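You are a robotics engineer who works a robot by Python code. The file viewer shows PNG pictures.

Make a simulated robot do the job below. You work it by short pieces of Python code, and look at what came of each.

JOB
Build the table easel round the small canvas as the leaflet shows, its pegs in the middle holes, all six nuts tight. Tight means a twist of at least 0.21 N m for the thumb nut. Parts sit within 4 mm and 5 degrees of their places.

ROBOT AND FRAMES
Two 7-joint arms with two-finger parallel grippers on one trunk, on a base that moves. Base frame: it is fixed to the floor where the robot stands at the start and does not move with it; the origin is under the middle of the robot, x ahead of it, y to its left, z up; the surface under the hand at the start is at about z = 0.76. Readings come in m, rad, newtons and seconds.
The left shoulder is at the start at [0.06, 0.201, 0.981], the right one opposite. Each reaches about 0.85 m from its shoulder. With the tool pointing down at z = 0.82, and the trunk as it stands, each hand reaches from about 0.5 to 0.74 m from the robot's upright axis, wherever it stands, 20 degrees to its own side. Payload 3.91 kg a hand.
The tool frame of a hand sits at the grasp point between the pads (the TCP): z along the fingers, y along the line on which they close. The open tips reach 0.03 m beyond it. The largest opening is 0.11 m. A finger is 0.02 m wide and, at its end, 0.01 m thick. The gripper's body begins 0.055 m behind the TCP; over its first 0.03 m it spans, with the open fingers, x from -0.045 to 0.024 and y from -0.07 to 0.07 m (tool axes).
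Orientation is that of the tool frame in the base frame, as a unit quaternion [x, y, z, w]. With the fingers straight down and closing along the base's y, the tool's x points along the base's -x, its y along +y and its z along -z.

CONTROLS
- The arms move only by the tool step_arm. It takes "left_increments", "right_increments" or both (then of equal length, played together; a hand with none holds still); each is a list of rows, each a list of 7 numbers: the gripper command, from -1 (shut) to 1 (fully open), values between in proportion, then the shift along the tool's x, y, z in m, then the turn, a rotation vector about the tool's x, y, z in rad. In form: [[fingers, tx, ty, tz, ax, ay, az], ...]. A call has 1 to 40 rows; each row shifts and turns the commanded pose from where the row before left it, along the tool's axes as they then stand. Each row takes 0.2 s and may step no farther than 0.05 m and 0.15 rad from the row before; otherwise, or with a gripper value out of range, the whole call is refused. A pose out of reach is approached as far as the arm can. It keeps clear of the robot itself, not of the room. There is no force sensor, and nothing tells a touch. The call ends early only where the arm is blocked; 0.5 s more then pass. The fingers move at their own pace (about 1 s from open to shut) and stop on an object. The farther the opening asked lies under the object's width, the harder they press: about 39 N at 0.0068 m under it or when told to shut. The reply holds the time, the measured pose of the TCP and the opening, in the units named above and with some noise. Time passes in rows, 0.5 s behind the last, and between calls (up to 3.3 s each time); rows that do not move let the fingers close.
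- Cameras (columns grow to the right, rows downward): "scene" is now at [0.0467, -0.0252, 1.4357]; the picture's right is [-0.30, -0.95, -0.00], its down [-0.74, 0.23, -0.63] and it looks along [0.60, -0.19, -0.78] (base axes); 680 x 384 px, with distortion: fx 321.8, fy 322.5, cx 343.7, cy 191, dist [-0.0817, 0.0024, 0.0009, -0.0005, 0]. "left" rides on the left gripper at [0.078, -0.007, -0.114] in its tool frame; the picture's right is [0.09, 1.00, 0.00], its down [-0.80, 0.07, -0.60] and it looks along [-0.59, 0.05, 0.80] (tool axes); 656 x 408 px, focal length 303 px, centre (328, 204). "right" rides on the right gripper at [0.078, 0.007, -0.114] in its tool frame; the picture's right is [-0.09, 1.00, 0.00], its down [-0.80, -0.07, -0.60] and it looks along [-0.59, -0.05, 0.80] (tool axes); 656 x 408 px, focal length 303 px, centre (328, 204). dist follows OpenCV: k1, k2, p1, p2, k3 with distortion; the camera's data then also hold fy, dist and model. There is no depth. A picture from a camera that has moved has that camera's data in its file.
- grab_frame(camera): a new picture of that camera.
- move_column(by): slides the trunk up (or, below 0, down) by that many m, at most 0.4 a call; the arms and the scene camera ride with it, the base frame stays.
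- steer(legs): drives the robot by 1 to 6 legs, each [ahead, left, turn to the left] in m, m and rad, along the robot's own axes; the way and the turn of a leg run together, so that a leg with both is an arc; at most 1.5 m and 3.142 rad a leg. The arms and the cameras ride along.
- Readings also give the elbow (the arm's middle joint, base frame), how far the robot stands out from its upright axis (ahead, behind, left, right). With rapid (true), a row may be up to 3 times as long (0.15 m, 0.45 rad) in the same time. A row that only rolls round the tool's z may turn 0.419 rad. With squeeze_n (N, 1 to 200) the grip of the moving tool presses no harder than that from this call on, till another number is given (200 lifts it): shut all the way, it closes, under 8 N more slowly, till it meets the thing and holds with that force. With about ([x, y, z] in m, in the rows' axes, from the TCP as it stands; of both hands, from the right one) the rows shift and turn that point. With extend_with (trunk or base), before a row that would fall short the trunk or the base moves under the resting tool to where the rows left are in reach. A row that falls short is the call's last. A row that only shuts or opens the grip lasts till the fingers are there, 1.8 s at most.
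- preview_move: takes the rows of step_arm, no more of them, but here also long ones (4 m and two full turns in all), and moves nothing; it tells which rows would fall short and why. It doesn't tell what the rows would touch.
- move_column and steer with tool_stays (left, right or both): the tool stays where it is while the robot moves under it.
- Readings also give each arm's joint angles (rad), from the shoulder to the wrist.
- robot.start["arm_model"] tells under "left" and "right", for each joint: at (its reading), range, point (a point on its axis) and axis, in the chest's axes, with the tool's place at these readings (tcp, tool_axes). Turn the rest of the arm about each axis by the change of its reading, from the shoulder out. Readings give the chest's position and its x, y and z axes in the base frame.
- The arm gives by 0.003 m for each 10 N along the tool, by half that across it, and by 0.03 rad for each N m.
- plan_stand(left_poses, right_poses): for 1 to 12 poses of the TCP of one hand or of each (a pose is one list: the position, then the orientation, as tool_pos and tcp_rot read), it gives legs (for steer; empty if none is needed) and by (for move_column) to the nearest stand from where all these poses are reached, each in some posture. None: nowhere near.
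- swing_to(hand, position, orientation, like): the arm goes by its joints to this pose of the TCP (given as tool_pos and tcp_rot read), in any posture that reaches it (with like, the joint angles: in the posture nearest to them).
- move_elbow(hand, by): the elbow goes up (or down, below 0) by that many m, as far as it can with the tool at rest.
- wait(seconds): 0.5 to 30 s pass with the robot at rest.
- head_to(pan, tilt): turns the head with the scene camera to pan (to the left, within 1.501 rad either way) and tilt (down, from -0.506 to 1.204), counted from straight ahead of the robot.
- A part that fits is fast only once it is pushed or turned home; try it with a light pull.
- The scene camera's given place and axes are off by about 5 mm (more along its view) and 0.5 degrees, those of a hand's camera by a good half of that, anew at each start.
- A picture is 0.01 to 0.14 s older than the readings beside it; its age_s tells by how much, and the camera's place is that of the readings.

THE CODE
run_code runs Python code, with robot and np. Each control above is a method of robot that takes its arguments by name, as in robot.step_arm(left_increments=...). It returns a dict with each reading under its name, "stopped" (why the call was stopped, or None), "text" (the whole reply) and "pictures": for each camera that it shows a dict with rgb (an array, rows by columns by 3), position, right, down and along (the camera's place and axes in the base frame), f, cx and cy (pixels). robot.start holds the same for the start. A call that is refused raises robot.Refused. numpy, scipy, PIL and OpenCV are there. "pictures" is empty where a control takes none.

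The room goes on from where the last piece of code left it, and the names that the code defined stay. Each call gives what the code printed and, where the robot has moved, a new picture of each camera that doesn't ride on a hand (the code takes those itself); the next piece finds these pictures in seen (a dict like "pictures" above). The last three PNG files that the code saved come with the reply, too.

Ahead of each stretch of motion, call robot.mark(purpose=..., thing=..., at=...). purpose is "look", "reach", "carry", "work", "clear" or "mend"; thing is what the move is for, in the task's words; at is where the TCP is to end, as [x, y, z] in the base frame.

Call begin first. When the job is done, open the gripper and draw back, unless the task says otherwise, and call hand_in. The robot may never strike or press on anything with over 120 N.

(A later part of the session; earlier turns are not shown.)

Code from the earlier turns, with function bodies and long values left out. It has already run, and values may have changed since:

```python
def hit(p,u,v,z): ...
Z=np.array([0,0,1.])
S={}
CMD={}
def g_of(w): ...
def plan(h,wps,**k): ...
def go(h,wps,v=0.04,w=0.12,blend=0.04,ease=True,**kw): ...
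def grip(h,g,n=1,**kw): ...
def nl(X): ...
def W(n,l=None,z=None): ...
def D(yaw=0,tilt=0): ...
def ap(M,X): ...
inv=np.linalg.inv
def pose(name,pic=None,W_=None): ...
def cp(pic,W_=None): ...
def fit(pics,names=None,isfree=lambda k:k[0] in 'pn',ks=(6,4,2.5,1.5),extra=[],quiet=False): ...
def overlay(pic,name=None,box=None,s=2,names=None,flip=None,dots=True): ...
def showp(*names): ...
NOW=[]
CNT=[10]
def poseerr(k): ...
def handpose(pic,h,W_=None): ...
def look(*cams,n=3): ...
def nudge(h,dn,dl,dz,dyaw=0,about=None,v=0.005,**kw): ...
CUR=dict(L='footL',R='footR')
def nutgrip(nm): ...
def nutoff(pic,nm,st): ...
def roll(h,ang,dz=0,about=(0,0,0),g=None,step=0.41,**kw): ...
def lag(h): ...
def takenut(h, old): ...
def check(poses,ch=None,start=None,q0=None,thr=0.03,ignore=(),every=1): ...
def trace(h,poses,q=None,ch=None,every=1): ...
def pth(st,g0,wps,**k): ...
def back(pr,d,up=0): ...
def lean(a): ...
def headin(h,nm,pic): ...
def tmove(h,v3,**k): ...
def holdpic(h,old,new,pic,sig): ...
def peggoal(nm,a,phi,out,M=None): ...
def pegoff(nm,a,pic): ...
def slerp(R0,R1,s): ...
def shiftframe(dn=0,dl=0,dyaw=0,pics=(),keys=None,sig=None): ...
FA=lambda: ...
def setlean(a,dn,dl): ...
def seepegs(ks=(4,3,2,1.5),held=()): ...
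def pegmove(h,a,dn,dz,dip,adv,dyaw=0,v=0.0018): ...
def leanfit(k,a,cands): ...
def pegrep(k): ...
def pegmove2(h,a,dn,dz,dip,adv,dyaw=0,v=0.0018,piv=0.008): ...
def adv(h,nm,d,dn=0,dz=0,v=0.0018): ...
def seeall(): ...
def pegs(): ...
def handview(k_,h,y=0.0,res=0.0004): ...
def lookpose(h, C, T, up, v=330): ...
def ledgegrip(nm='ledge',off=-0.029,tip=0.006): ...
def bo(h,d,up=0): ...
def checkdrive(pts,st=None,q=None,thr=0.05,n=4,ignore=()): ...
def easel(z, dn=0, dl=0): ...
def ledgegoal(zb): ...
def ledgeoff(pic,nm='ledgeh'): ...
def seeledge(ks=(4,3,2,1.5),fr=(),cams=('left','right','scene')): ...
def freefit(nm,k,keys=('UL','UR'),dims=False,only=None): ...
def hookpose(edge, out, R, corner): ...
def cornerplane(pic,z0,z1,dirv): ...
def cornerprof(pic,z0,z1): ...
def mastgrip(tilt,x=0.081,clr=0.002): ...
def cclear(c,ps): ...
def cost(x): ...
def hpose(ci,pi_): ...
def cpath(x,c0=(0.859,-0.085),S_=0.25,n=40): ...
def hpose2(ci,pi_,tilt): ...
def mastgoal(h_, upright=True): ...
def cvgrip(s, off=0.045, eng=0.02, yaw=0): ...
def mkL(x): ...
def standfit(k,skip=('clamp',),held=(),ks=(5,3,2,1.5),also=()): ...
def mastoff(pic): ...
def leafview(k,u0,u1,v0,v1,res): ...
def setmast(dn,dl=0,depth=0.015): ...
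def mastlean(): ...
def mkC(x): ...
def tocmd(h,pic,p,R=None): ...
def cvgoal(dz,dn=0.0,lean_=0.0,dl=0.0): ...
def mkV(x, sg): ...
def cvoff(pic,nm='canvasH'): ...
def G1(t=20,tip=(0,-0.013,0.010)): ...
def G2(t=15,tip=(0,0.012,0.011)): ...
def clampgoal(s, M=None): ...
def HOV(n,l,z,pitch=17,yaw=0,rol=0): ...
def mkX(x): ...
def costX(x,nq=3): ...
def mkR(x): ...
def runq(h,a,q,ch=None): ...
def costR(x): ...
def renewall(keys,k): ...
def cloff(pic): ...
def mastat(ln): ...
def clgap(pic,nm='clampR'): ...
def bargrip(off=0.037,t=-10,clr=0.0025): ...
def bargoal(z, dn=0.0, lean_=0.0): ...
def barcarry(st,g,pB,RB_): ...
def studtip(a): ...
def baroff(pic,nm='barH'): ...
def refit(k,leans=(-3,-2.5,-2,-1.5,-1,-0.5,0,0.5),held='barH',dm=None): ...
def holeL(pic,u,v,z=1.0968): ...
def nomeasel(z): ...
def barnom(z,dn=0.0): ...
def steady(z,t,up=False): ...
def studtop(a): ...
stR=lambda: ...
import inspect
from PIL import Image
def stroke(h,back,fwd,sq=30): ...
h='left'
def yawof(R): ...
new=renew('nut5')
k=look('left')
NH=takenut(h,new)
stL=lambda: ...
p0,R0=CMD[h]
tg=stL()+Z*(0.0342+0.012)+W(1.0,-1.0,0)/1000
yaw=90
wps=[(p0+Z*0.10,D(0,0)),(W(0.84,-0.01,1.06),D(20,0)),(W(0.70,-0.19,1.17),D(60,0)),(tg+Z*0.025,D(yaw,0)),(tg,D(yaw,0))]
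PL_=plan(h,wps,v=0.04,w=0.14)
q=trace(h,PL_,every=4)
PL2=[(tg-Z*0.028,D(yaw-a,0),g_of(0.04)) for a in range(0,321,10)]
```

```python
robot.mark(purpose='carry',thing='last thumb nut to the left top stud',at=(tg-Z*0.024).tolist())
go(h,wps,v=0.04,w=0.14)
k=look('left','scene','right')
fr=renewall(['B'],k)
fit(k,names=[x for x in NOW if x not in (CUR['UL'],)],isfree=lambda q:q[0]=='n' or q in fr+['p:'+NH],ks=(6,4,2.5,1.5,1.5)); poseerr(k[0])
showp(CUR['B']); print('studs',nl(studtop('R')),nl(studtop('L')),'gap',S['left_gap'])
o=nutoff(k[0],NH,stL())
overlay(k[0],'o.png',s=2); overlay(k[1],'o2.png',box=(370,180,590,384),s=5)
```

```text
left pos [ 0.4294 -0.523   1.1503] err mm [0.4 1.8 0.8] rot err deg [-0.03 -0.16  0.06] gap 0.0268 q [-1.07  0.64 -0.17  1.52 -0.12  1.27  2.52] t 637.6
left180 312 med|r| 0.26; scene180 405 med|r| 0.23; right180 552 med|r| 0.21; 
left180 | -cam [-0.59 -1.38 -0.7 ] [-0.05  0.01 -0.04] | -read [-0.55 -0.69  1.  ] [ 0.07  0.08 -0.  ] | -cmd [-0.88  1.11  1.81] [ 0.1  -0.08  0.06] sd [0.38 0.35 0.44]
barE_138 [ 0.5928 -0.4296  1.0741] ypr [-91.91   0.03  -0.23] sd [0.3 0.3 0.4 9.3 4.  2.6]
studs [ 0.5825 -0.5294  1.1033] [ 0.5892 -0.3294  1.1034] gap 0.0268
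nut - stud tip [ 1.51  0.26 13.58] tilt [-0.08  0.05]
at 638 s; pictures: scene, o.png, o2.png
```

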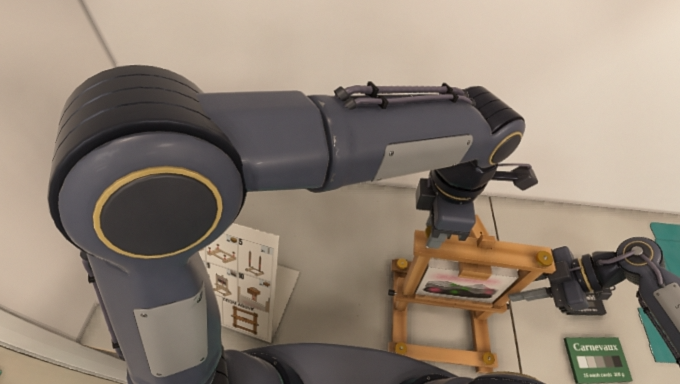

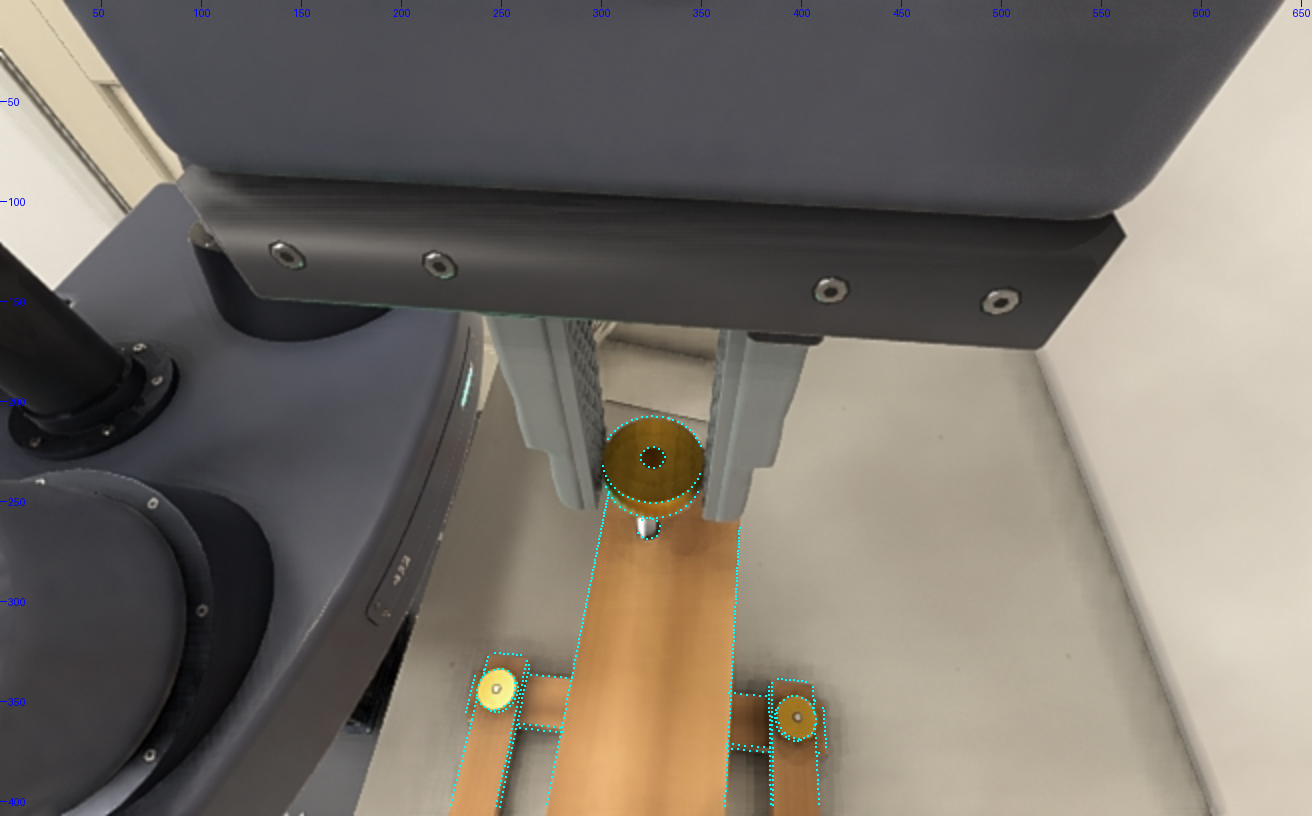

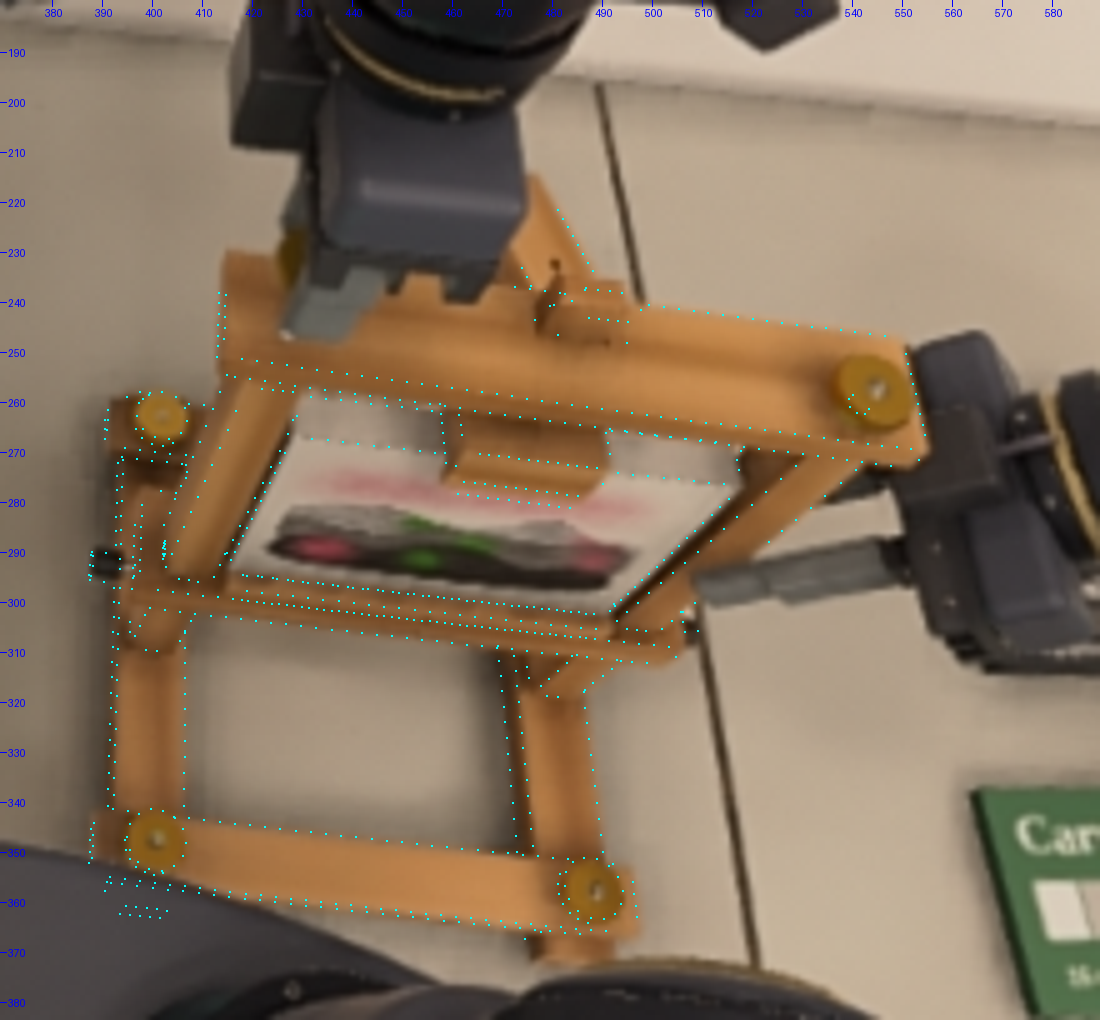

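```python
overlay(k[0],'o.png',box=(290,200,370,290),s=10)
overlay(k[0],'o2.png',box=(290,200,370,290),s=10,dots=False)
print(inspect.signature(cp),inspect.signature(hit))
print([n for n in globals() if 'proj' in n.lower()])
```

```text
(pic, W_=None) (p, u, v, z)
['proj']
at 638 s; pictures: o.png, o2.png
```

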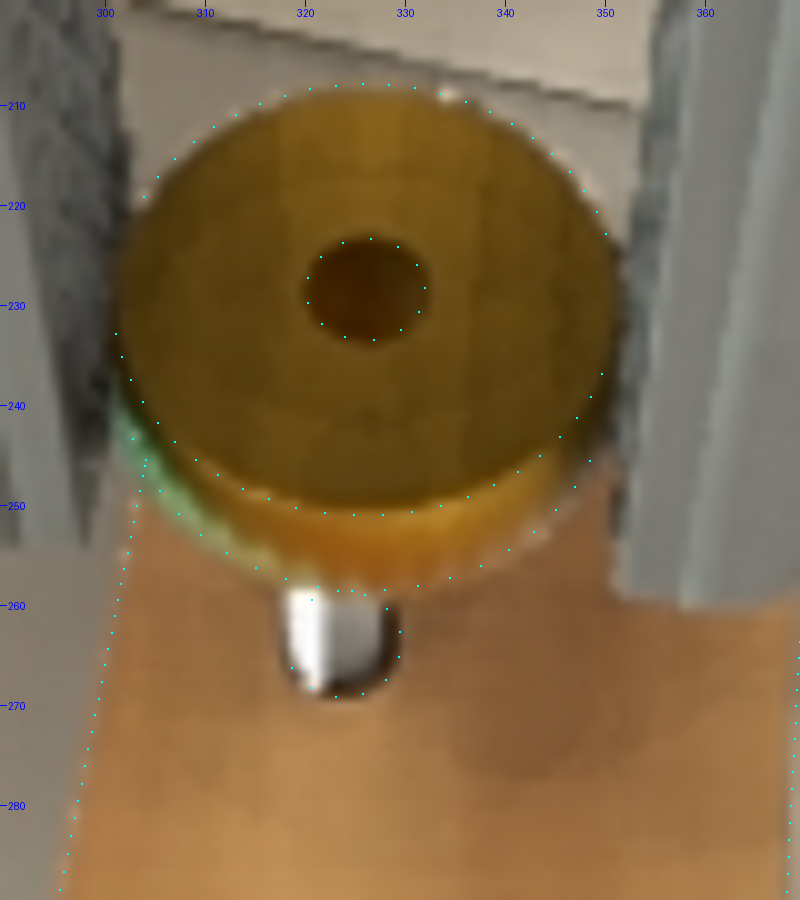

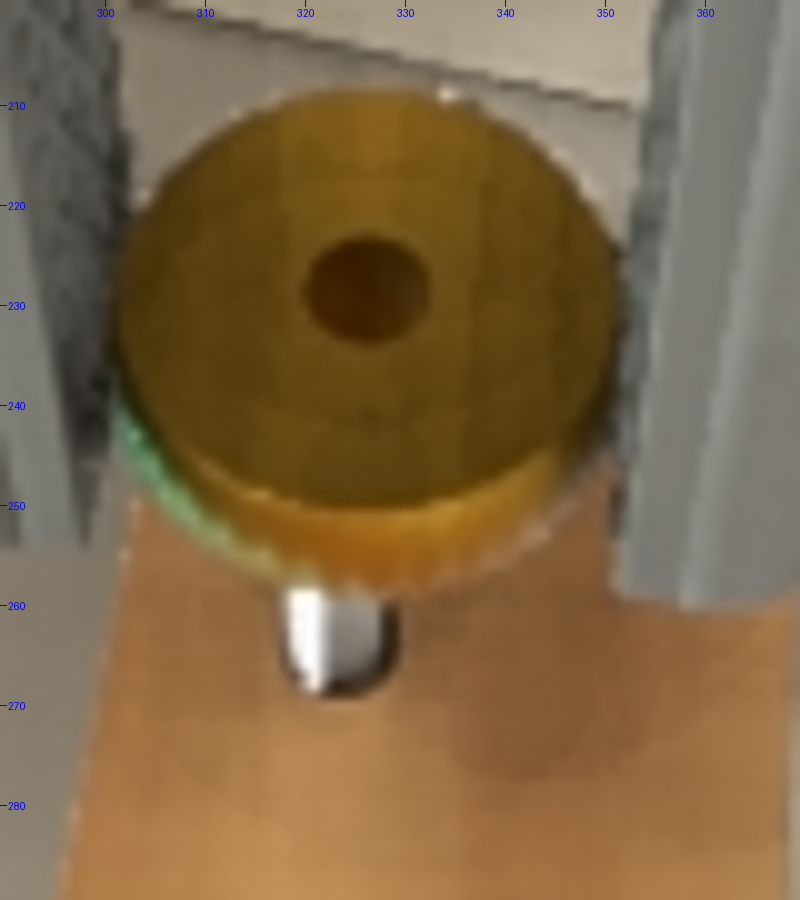

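```python
stL=lambda: studtop('L')+W(-0.45,0.2,0)/1000
o=nutoff(k[0],NH,stL())
p,R=CMD[h]
go(h,[(p+W(-0.9*o[0],-0.9*o[1],-(o[2]-2.5))/1000,),(p+W(-0.9*o[0],-0.9*o[1],-(o[2]+2.5))/1000,)],v=0.0025,ease=False,quiet=True)
def barsee(extra=(),ks=(4,2.5,1.5,1.5),cams=('left','scene','right')):
    k=look(*cams); fr=renewall(['B'],k)
    fit(k,names=[x for x in NOW if x not in (CUR['UL'],)],isfree=lambda q:q[0]=='n' or q in fr+['p:'+x for x in extra],ks=ks); poseerr(k[0])
    showp(CUR['B']); print('studs',nl(studtop('R')),nl(studtop('L')),'gap',S['left_gap']); return k
k=barsee()
o=nutoff(k[0],NH,stL())
overlay(k[0],'o.png',box=(270,180,390,300),s=7)
```

```text
nut - stud tip [ 1.96  0.06 13.58] tilt [-0.08  0.05]
left181 304 med|r| 0.27; scene181 409 med|r| 0.25; right181 555 med|r| 0.20; 
left181 | -cam [-0.28 -1.02 -0.45] [-0.06  0.   -0.05] | -read [-0.53  1.22 -0.26] [-0.02  0.11  0.01] | -cmd [0.04 1.44 2.22] [0.08 0.04 0.01] sd [0.37 0.34 0.43]
barE_139 [ 0.5929 -0.4301  1.0736] ypr [-91.86  -0.06  -0.19] sd [0.4 0.3 0.4 9.3 3.9 2.8]
studs [ 0.5827 -0.5298  1.103 ] [ 0.5892 -0.3299  1.1027] gap 0.0268
nut - stud tip [ 1.05  0.75 -1.44] tilt [0.05 0.07]
at 639 s; pictures: scene, o.png
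```

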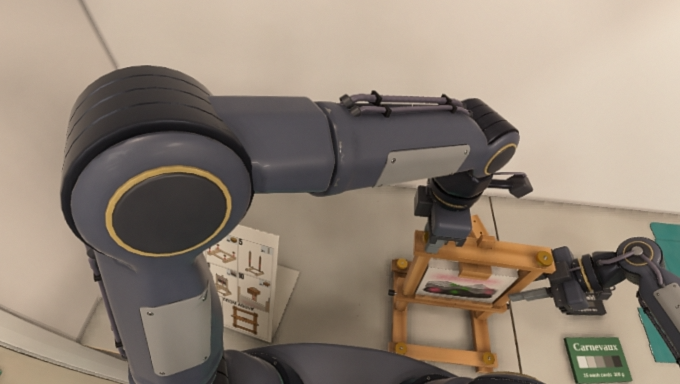

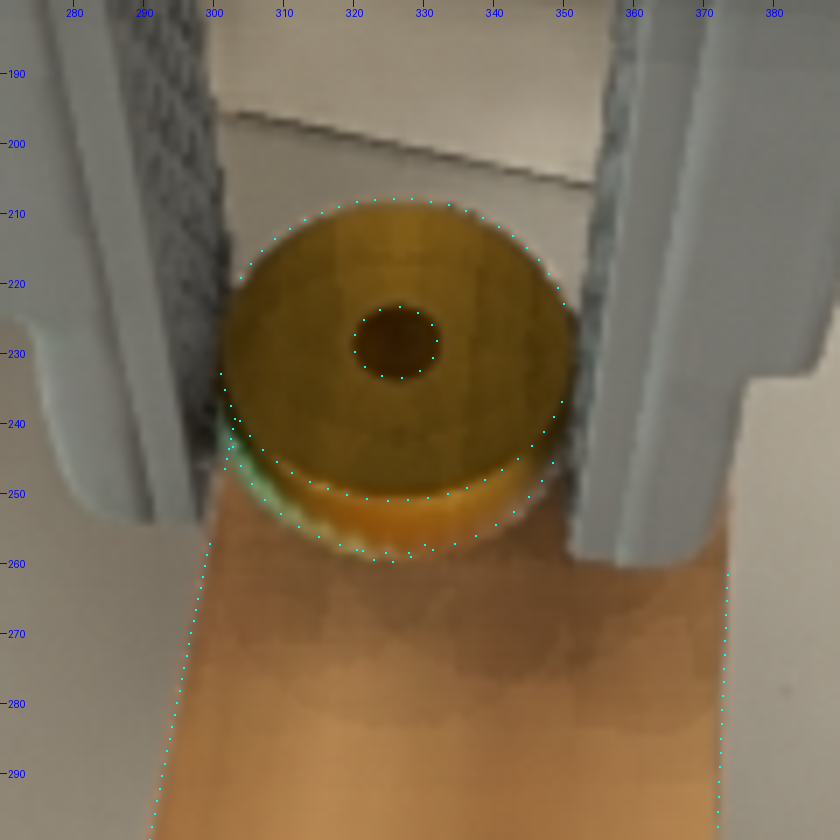

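```python
p,R=CMD[h]
go(h,[(p+W(-1.0,-0.6,-0.5)/1000,),(p+W(-1.0,-0.6,-3.0)/1000,)],v=0.002,ease=False,quiet=True)
k=barsee()
o=nutoff(k[0],NH,stL())
overlay(k[0],'o.png',box=(270,180,390,300),s=7)
```

```text
left182 305 med|r| 0.23; scene182 397 med|r| 0.24; right182 549 med|r| 0.21; 
left182 | -cam [-0.55 -0.37 -0.71] [-0.01  0.02 -0.08] | -read [-0.96  1.15  0.6 ] [0.14 0.06 0.12] | -cmd [0.28 0.88 5.48] [ 0.08 -0.04  0.11] sd [0.39 0.35 0.41]
barE_140 [ 0.5926 -0.43    1.0736] ypr [-91.71  -0.1   -0.21] sd [0.5 0.3 0.5 9.3 4.  2.9]
studs [ 0.5826 -0.5297  1.1029] [ 0.5886 -0.3298  1.1026] gap 0.0268
nut - stud tip [ 0.91 -0.48 -1.04] tilt [-0.03  0.07]
at 640 s; pictures: scene, o.png
```

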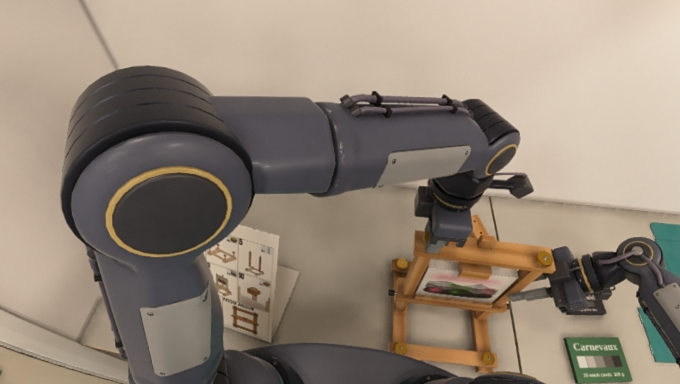

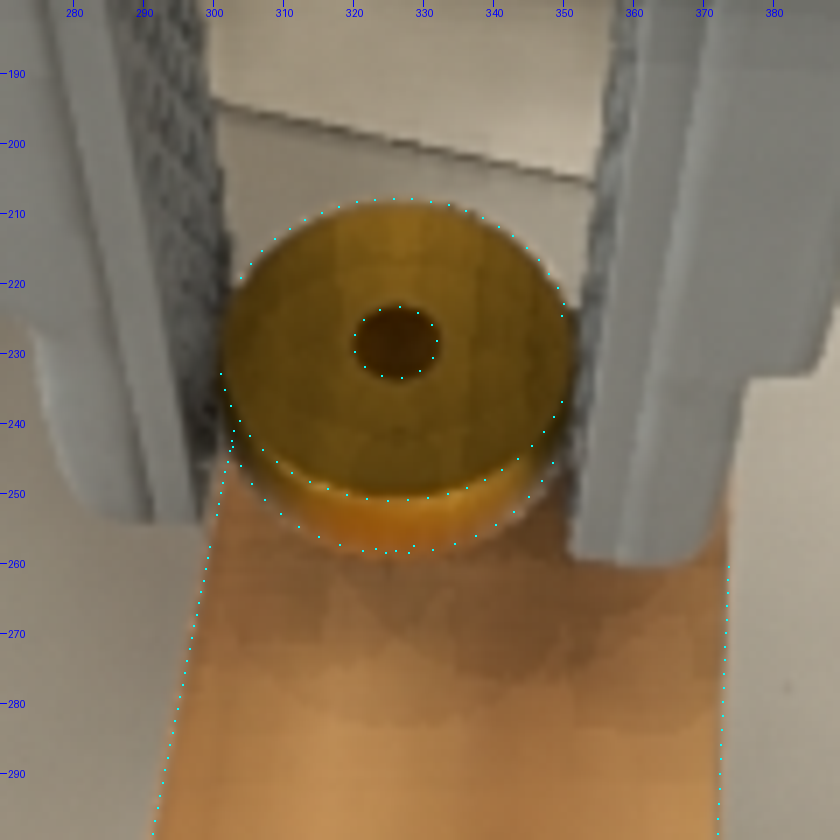

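```python
robot.mark(purpose='mend',thing='last thumb nut on the left top stud',at=(CMD[h][0]+W(-1.0,0.3,5.5)/1000).tolist())
p,R=CMD[h]
go(h,[(p+W(0,0,5.5)/1000,),(p+W(-1.0,0.2,6.0)/1000,)],v=0.004,ease=False,quiet=True)
k=barsee()
o=nutoff(k[0],NH,stL())
overlay(k[0],'o.png',box=(270,180,390,300),s=7)
```

```text
left183 308 med|r| 0.27; scene183 401 med|r| 0.25; right183 552 med|r| 0.22; 
left183 | -cam [ 0.11  0.4  -0.78] [ 0.05 -0.02 -0.07] | -read [-0.33  0.43 -0.07] [0.04 0.08 0.04] | -cmd [-0.51  0.94  0.81] [0.13 0.01 0.04] sd [0.38 0.34 0.44]
barE_141 [ 0.5926 -0.4298  1.0738] ypr [-91.67  -0.15  -0.2 ] sd [0.4 0.3 0.5 9.3 4.  2.8]
studs [ 0.5827 -0.5295  1.1032] [ 0.5885 -0.3296  1.1027] gap 0.0268
nut - stud tip [-0.81 -0.43  0.18] tilt [0.02 0.02]
at 641 s; pictures: scene, o.png
```

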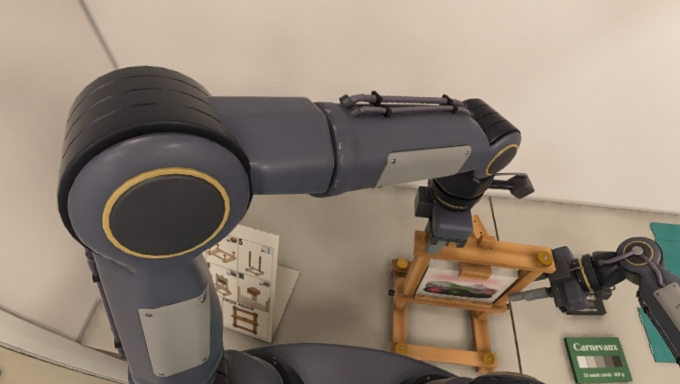

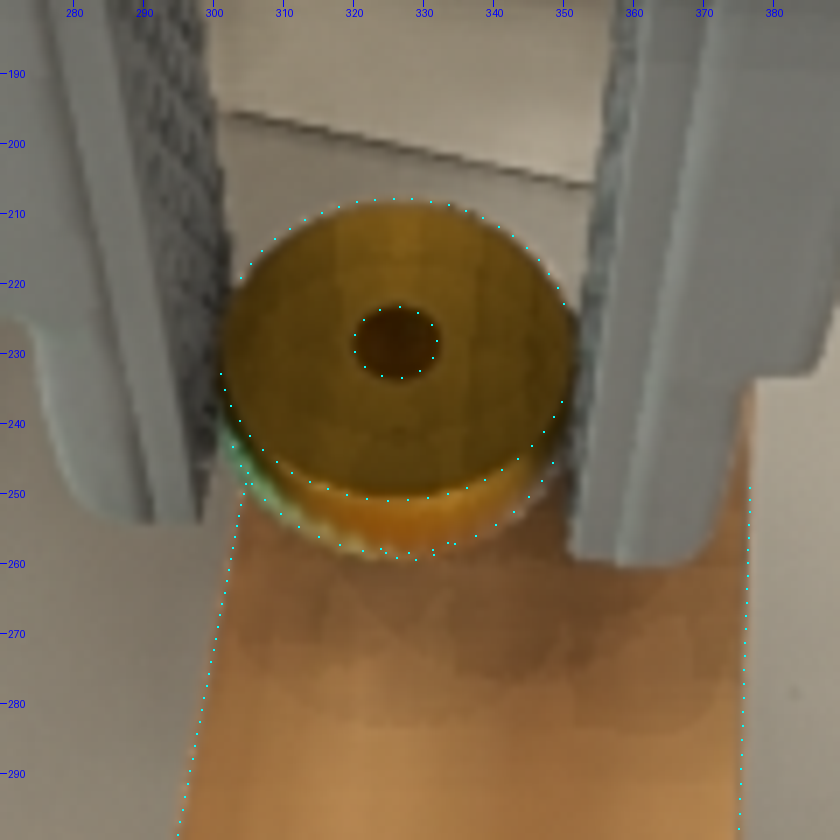

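```python
robot.mark(purpose='carry',thing='last thumb nut onto the left top stud',at=(CMD[h][0]+W(0.5,0.3,-12)/1000).tolist())
p,R=CMD[h]
go(h,[(p+W(0.5,0.3,-0.3)/1000,),(p+W(0.5,0.3,-4.0)/1000,)],v=0.0015,ease=False,quiet=True)
k=barsee()
o=nutoff(k[0],NH,stL())
overlay(k[0],'o.png',box=(270,180,390,300),s=7)
```

```text
left184 303 med|r| 0.25; scene184 399 med|r| 0.24; right184 555 med|r| 0.21; 
left184 | -cam [-0.62 -1.06 -0.57] [-0.03  0.01 -0.06] | -read [-1.46  0.6   1.2 ] [0.22 0.11 0.02] | -cmd [-0.19 -0.03  0.48] [0.31 0.05 0.01] sd [0.39 0.34 0.42]
barE_142 [ 0.5927 -0.4296  1.0739] ypr [-91.8   -0.21  -0.2 ] sd [0.5 0.3 0.5 9.3 3.9 2.8]
studs [ 0.5826 -0.5292  1.1035] [ 0.5889 -0.3293  1.1028] gap 0.0268
nut - stud tip [-0.39 -1.27 -4.22] tilt [ 0.05 -0.16]
at 641 s; pictures: scene, o.png
```

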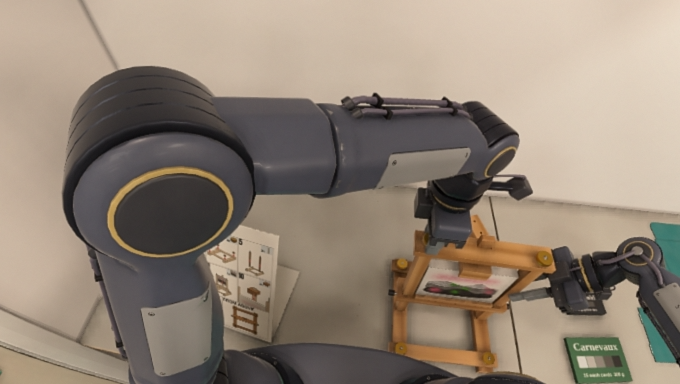

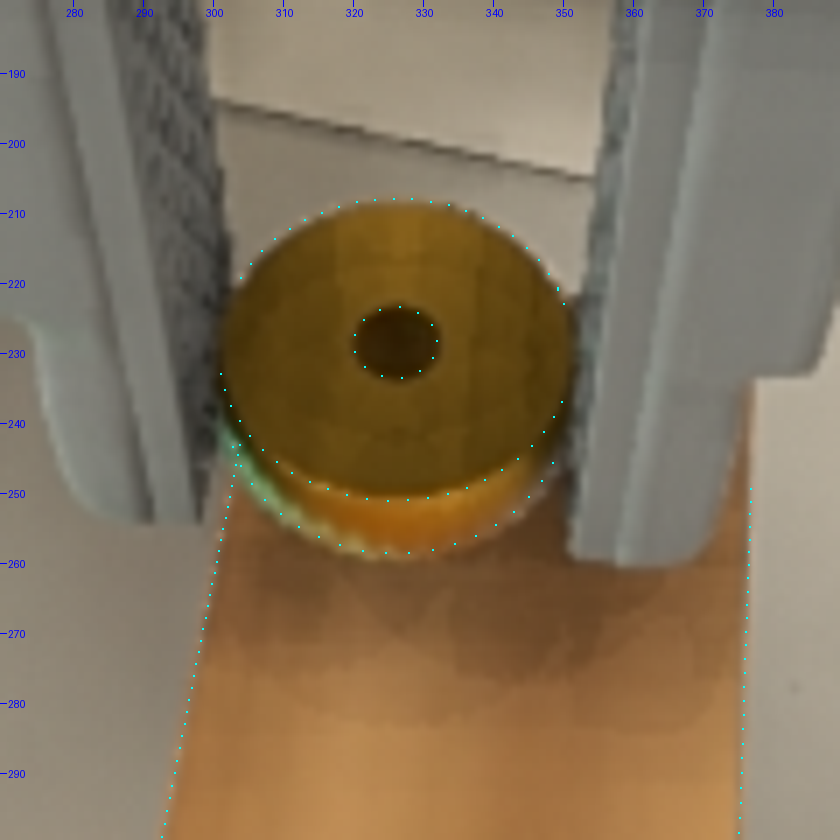

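```python
p,R=CMD[h]
go(h,[(p+W(0,0.3,-4.5)/1000,),(p+W(-4.6,0.4,-8.0)/1000,)],v=0.002,ease=False,quiet=True)
k=barsee(ks=(8,5,3,2,1.5))
o=nutoff(k[0],NH,stL())
overlay(k[0],'o.png',s=2)
```

```text
left185 301 med|r| 0.24; scene185 384 med|r| 0.27; right185 545 med|r| 0.20; 
left185 | -cam [-0.12 -0.26 -0.08] [-0.    0.04 -0.07] | -read [-0.76  0.87 -0.48] [0.2  0.11 0.07] | -cmd [-0.24  0.85  0.8 ] [ 0.23 -0.05  0.07] sd [0.36 0.32 0.4 ]
barE_143 [ 0.5905 -0.4294  1.0739] ypr [-90.82  -0.25  -0.23] sd [0.4 0.3 0.4 9.  3.9 2.6]
studs [ 0.5822 -0.5292  1.1036] [ 0.585  -0.3292  1.1027] gap 0.0268
nut - stud tip [ -1.09  -0.17 -11.82] tilt [-0.05 -0.08]
at 643 s; pictures: scene, o.png
```

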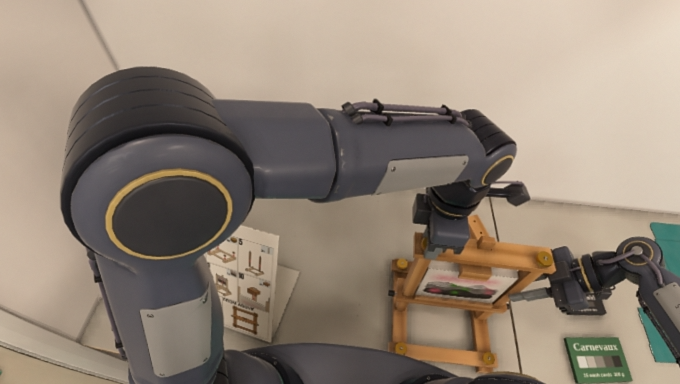

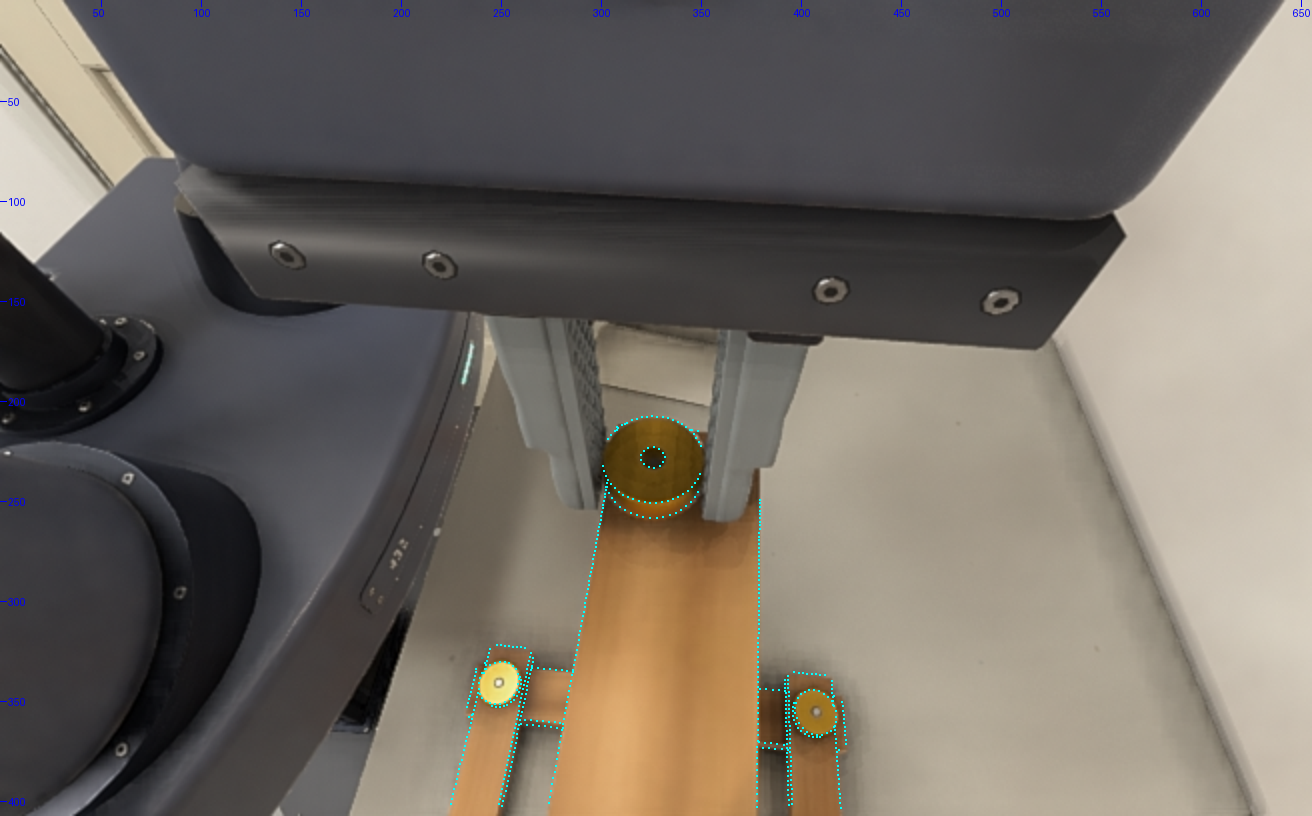

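```python
robot.mark(purpose='work',thing='thumb nut on the left top stud',at=(CMD['left'][0]-Z*0.004).tolist())
lag('left')
r=roll('left',5.55,dz=0.002,about=(-0.0007,0,0))
lag('left'); print(S['left_q'],CMD[h][0],S[h][0])
k=barsee(ks=(6,4,2.5,1.5))
o=nutoff(k[0],NH,stL())
overlay(k[0],'o.png',s=2)
```

```text
left lag deg cam 0.13 read -0.01 q7 2.536 pos err [-0.1  1.1  0.9] gap 0.0268 t 642.9
left lag deg cam 0.05 read 0.01 q7 -2.429 pos err [1.4 1.3 0.9] gap 0.0268 t 646.2
[-0.309  0.935  1.058  1.583 -0.876  1.508 -2.429] [ 0.4223 -0.5217  1.1224] [ 0.4232 -0.5227  1.1223]
left186 294 med|r| 0.34; scene186 384 med|r| 0.37; right186 551 med|r| 0.21; 
left186 | -cam [-0.96 -0.84 -1.19] [-0.1   0.11 -0.03] | -read [-0.78  1.08 -0.16] [-0.08  0.09  0.  ] | -cmd [ 0.41  0.46 -0.28] [0.26 0.01 0.02] sd [0.16 0.23 0.5 ]
barE_144 [ 0.5896 -0.429   1.0749] ypr [-90.39  -0.36  -0.42] sd [0.2 0.2 0.4 8.7 3.5 2. ]
studs [ 0.5821 -0.5287  1.1047] [ 0.5834 -0.3287  1.1035] gap 0.0268
nut - stud tip [  1.1   -0.97 -15.68] tilt [-0.09 -0.14]
at 646 s; pictures: scene, o.png
```

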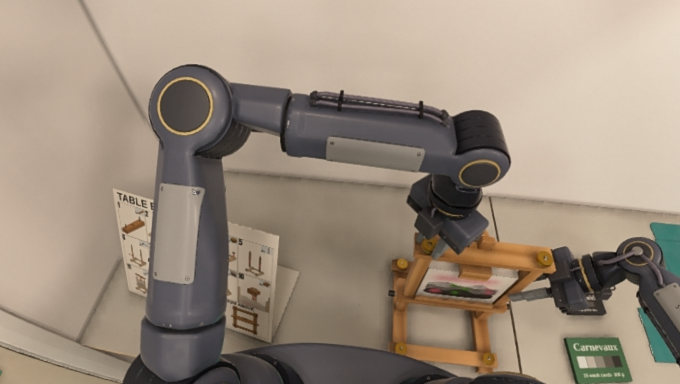

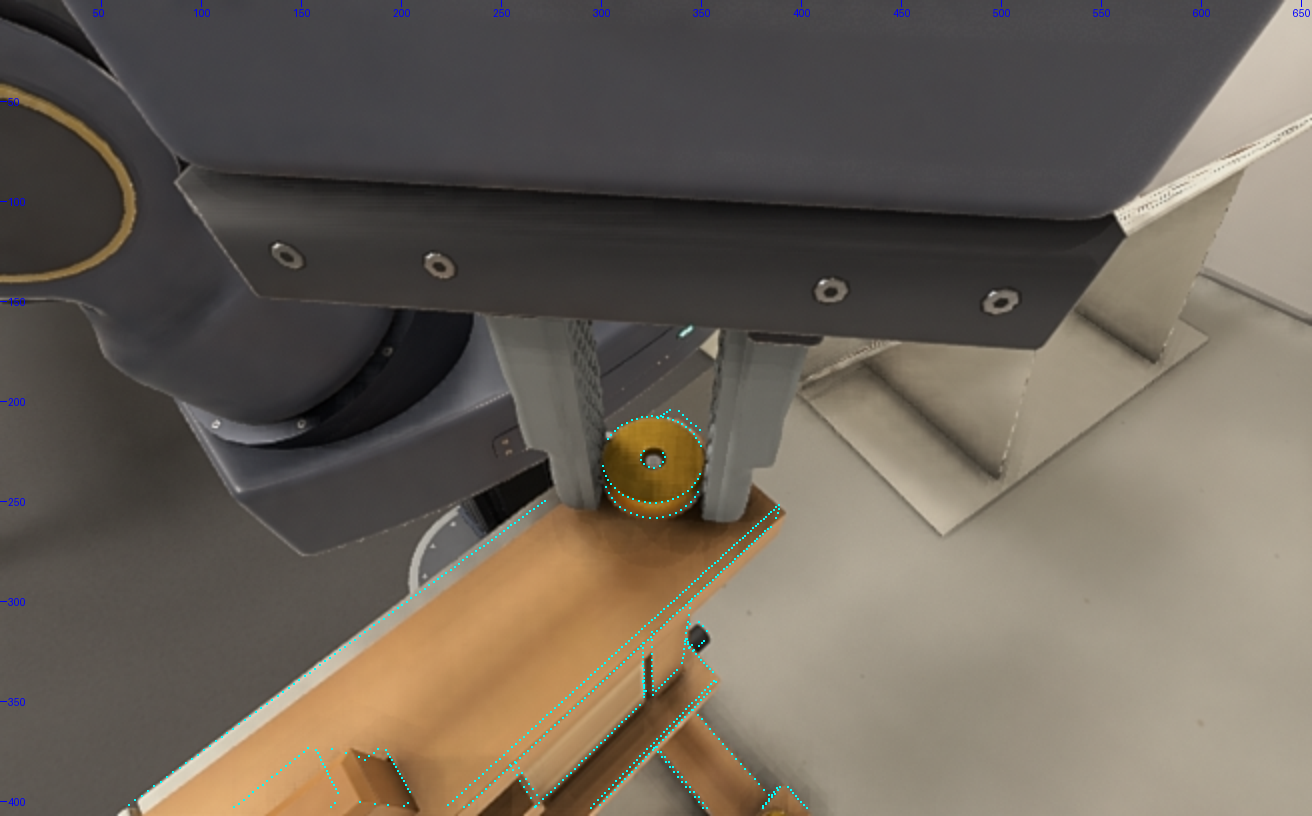

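```python
def stroke(h,back,fwd,sq=30,dz=0):
    grip(h,g_of(0.04),quiet=True)
    r=roll(h,-back,dz=dz)
    if r['stopped']: return None
    lag(h)
    grip(h,-1,quiet=True,squeeze_n=sq)
    b=lag(h)
    if fwd>0:
        r=roll(h,fwd); x=lag(h); print(S[h+'_q'], S[h][0])
        return x
x=stroke('left',5.55,5.55,dz=0.002)
if x is not None and x<0.6: x=stroke('left',5.55,5.55)
a=robot.grab_frame(camera='left')['pictures']['left']['rgb']; Image.fromarray(a).resize((1312,816),Image.LANCZOS).save('l.png')
```

```text
left lag deg cam 0.35 read 0.31 q7 2.546 pos err [0.  1.3 2.3] gap 0.0397 t 650.6
left lag deg cam 0.08 read -0.01 q7 2.541 pos err [-0.8  2.5  2.4] gap 0.0269 t 651.7
left lag deg cam 0.41 read 0.27 q7 -2.417 pos err [-2.6  1.9  1.4] gap 0.0269 t 655.5
[-0.307  0.934  1.059  1.593 -0.878  1.506 -2.417] [ 0.4211 -0.5201  1.1222]
left lag deg cam 0.16 read 0.06 q7 2.532 pos err [-2.   1.2  1.7] gap 0.0398 t 659.5
left lag deg cam 0.20 read 0.22 q7 2.532 pos err [-1.3  2.2  2.2] gap 0.0269 t 660.5
left lag deg cam 0.24 read 0.11 q7 -2.426 pos err [-0.8  0.7  2.5] gap 0.0269 t 663.8
[-0.309  0.929  1.049  1.593 -0.871  1.497 -2.426] [ 0.4226 -0.5211  1.1225]
at 664 s; pictures: scene, l.png
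```

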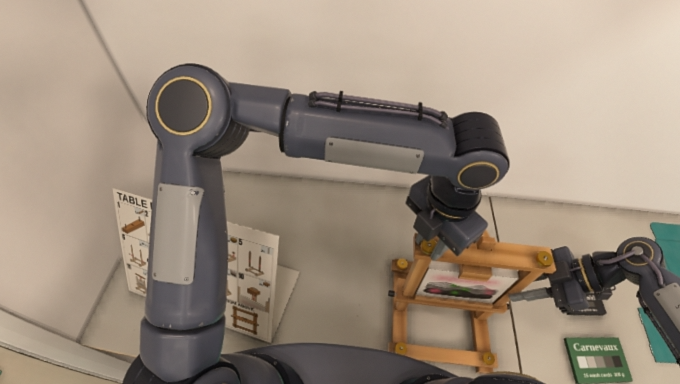

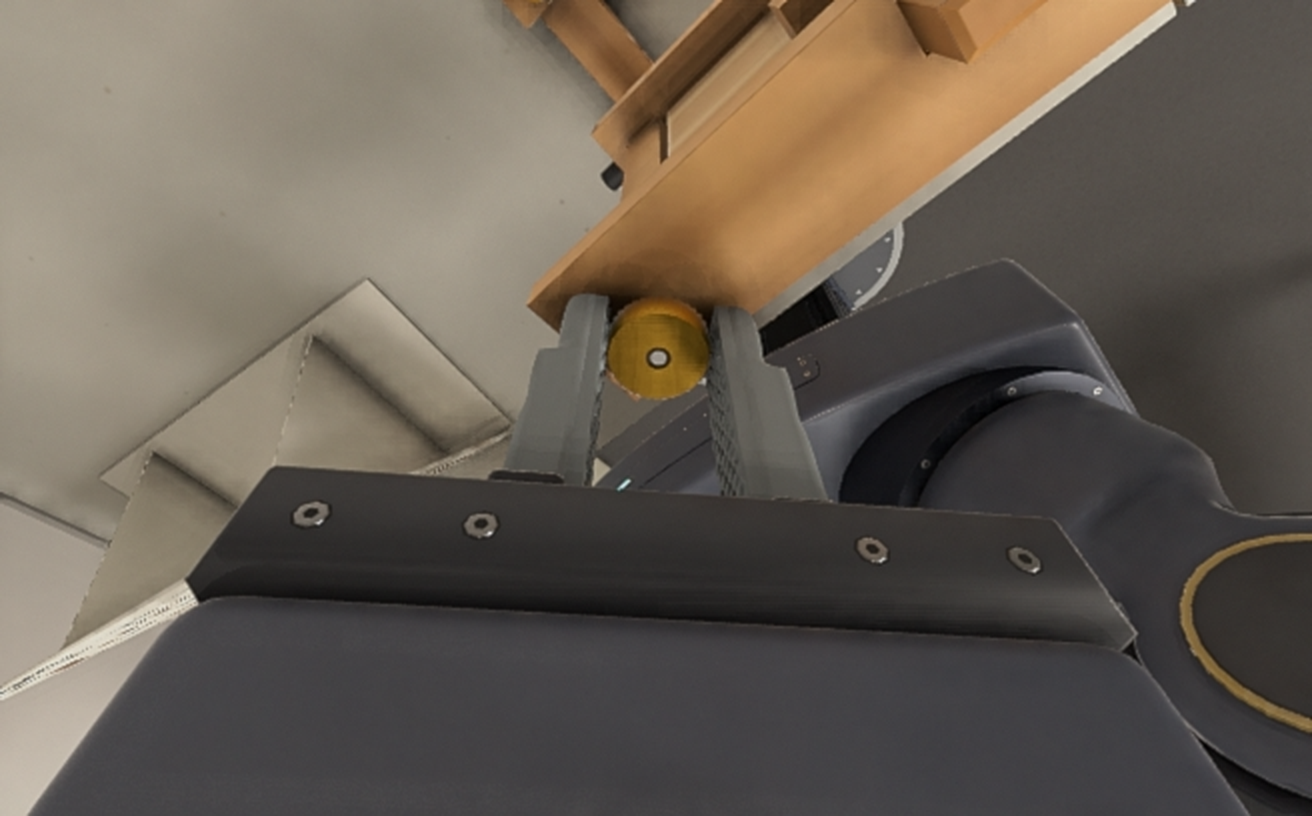

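```python
x=stroke('left',5.55,5.55,dz=0.0015)
a=robot.grab_frame(camera='left')['pictures']['left']['rgb']; Image.fromarray(a).resize((1312,816),Image.LANCZOS).save('l.png')
print(CMD[h][0])
```

```text
left lag deg cam 0.42 read 0.47 q7 2.541 pos err [-2.   2.5  2.4] gap 0.0402 t 668.2
left lag deg cam -0.07 read -0.10 q7 2.534 pos err [-0.2  2.7  2.3] gap 0.0271 t 669.2
left lag deg cam 0.19 read 0.11 q7 -2.426 pos err [-0.9  1.7  1.2] gap 0.0271 t 673.0
[-0.307  0.934  1.049  1.595 -0.874  1.496 -2.426] [ 0.4226 -0.5209  1.1202]
[ 0.4223 -0.5217  1.1189]
at 673 s; pictures: scene, l.png
```

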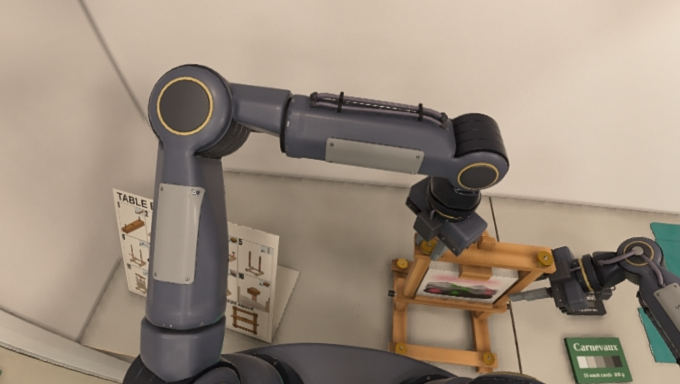

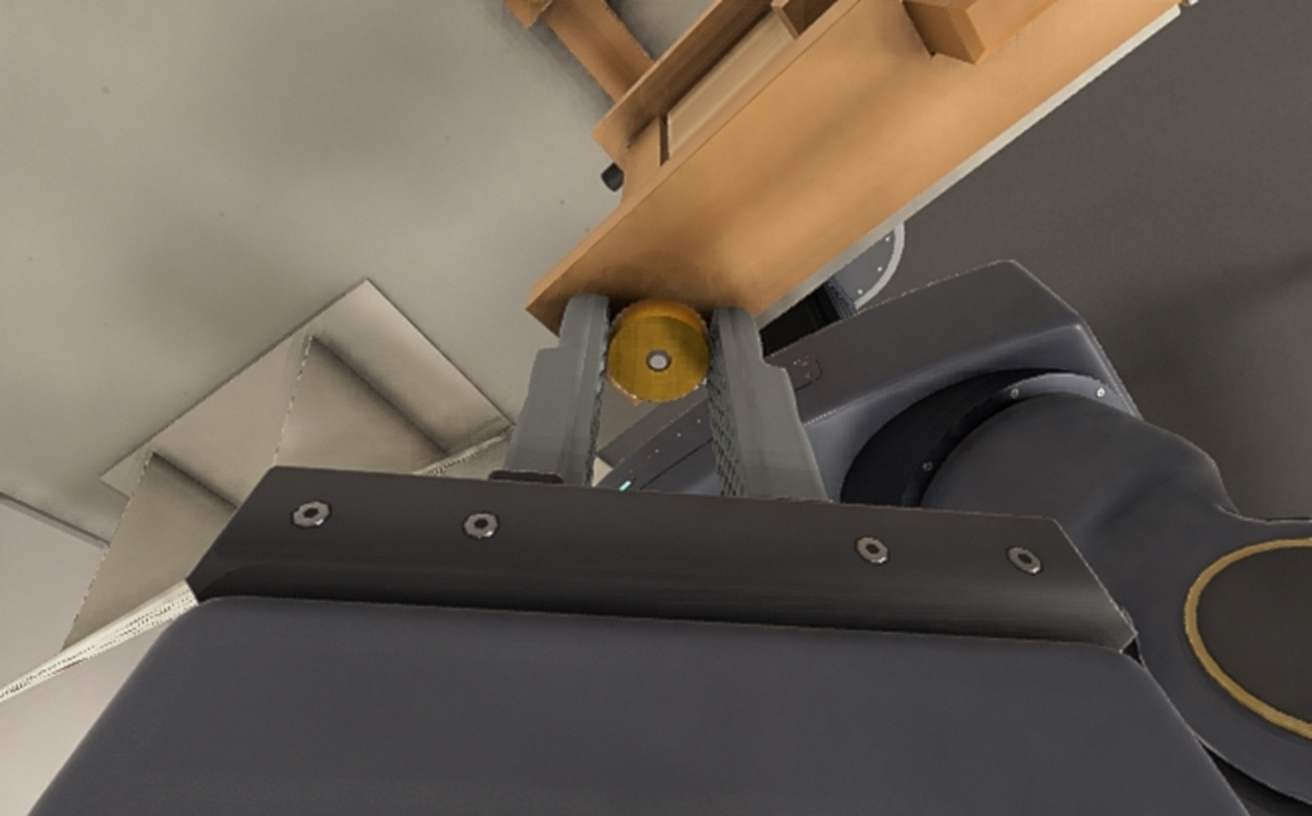

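```python
stroke('left',5.55,0,sq=45)
for a in (2.4,0.8,0.4,0.4,0.3,0.3,0.3,0.3,0.3):
    r=roll('left',a); x=lag('left')
    if r['stopped'] or x>0.85: break
a=robot.grab_frame(camera='left')['pictures']['left']['rgb']; Image.fromarray(a).resize((1312,816),Image.LANCZOS).save('l.png')
```

```text
left lag deg cam 0.08 read 0.06 q7 2.534 pos err [0.1 2.3 2.2] gap 0.0397 t 677.7
left lag deg cam 0.35 read 0.31 q7 2.538 pos err [-1.   2.4  2.8] gap 0.0268 t 678.4
left lag deg cam -0.19 read -0.21 q7 0.405 pos err [-0.2  3.8  2.2] gap 0.0268 t 680.1
left lag deg cam 0.13 read 0.10 q7 -0.312 pos err [0.5 3.7 2.6] gap 0.0268 t 680.8
left lag deg cam 0.17 read 0.22 q7 -0.66 pos err [0.4 2.  3.4] gap 0.0268 t 681.5
left lag deg cam 0.43 read 0.38 q7 -1.016 pos err [-0.7  2.1  3.2] gap 0.0268 t 682.3
left lag deg cam 0.51 read 0.51 q7 -1.288 pos err [0.7 3.7 2.9] gap 0.0268 t 683.0
left lag deg cam 0.61 read 0.81 q7 -1.557 pos err [1.4 2.8 1. ] gap 0.0268 t 683.7
left lag deg cam 0.81 read 0.78 q7 -1.827 pos err [-1.   2.5  1.7] gap 0.0268 t 684.2
left lag deg cam 0.68 read 0.51 q7 -2.098 pos err [-0.2  2.9  2. ] gap 0.0268 t 684.9
left lag deg cam 0.53 read 0.45 q7 -2.375 pos err [-0.5  2.   2.6] gap 0.0247 t 685.6
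at 686 s; pictures: scene, l.png
```

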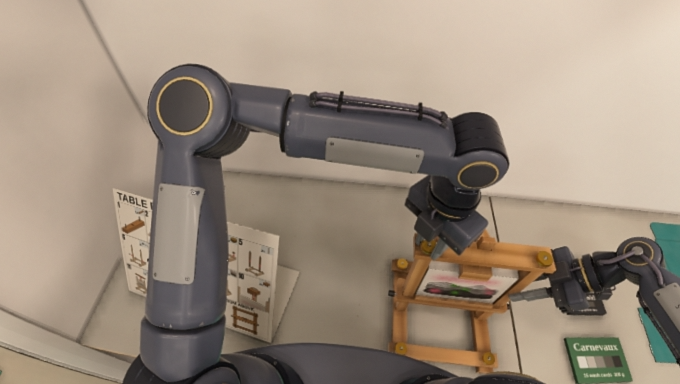

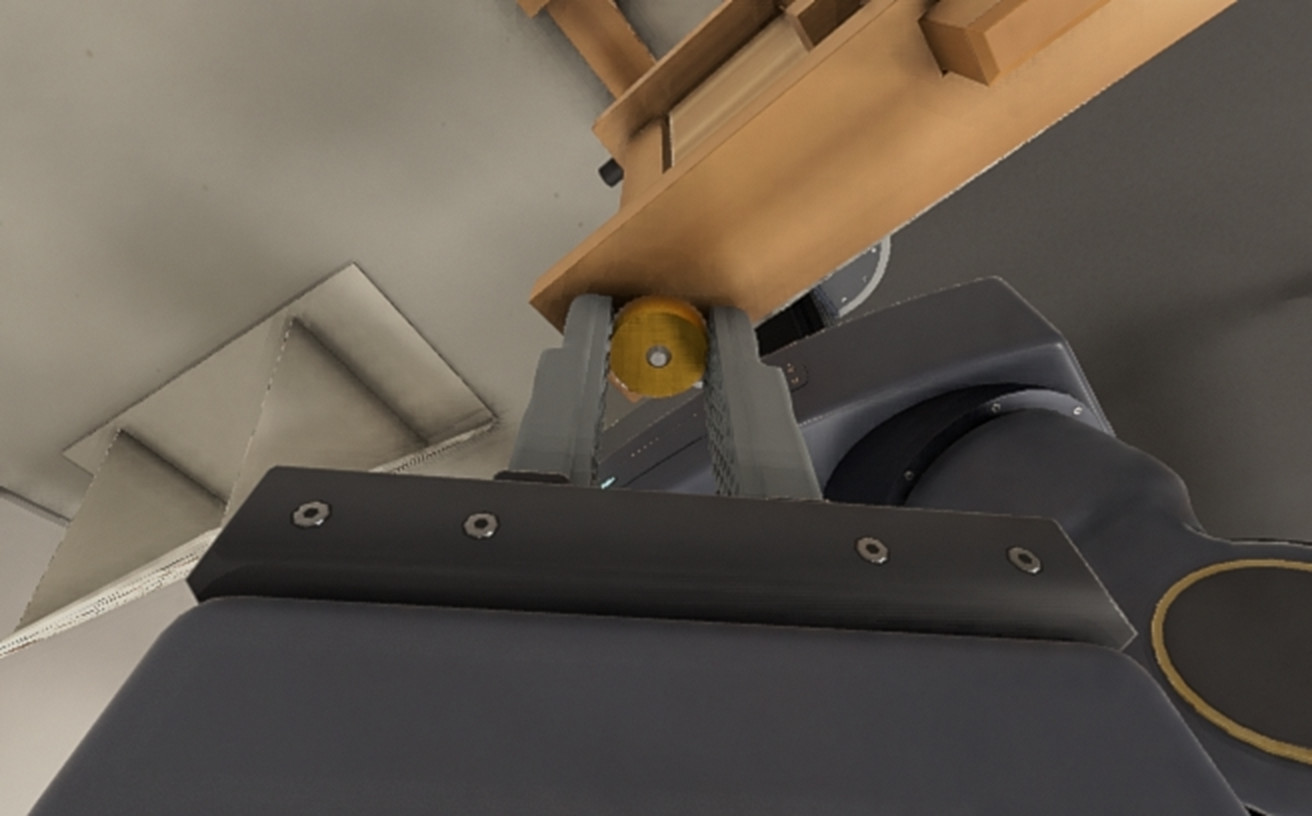

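```python
for a in (0.2,0.2):
    r=roll('left',a); x=lag('left')
    if r['stopped'] or x>0.85: break
k=barsee(ks=(4,2.5,1.5))
overlay(k[0],'o.png',s=2)
```

```text
left lag deg cam 0.89 read 0.84 q7 -2.553 pos err [-0.7  2.7  0.9] gap 0.025 t 686.1
left187 335 med|r| 0.31; scene187 373 med|r| 0.29; right187 550 med|r| 0.19; 
left187 | -cam [ 0.1  -1.21  0.  ] [-0.03 -0.02 -0.07] | -read [-1.09 -0.09 -0.55] [ 0.08 -0.01 -0.02] | -cmd [-0.56  1.51  0.93] [0.48 0.1  0.82] sd [0.31 0.26 0.51]
barE_145 [ 0.5908 -0.4292  1.073 ] ypr [-90.1   -0.38  -0.24] sd [0.3 0.2 0.4 8.  3.4 2.2]
studs [ 0.5836 -0.529   1.1028] [ 0.584  -0.329   1.1015] gap 0.025
at 686 s; pictures: scene, o.png
```

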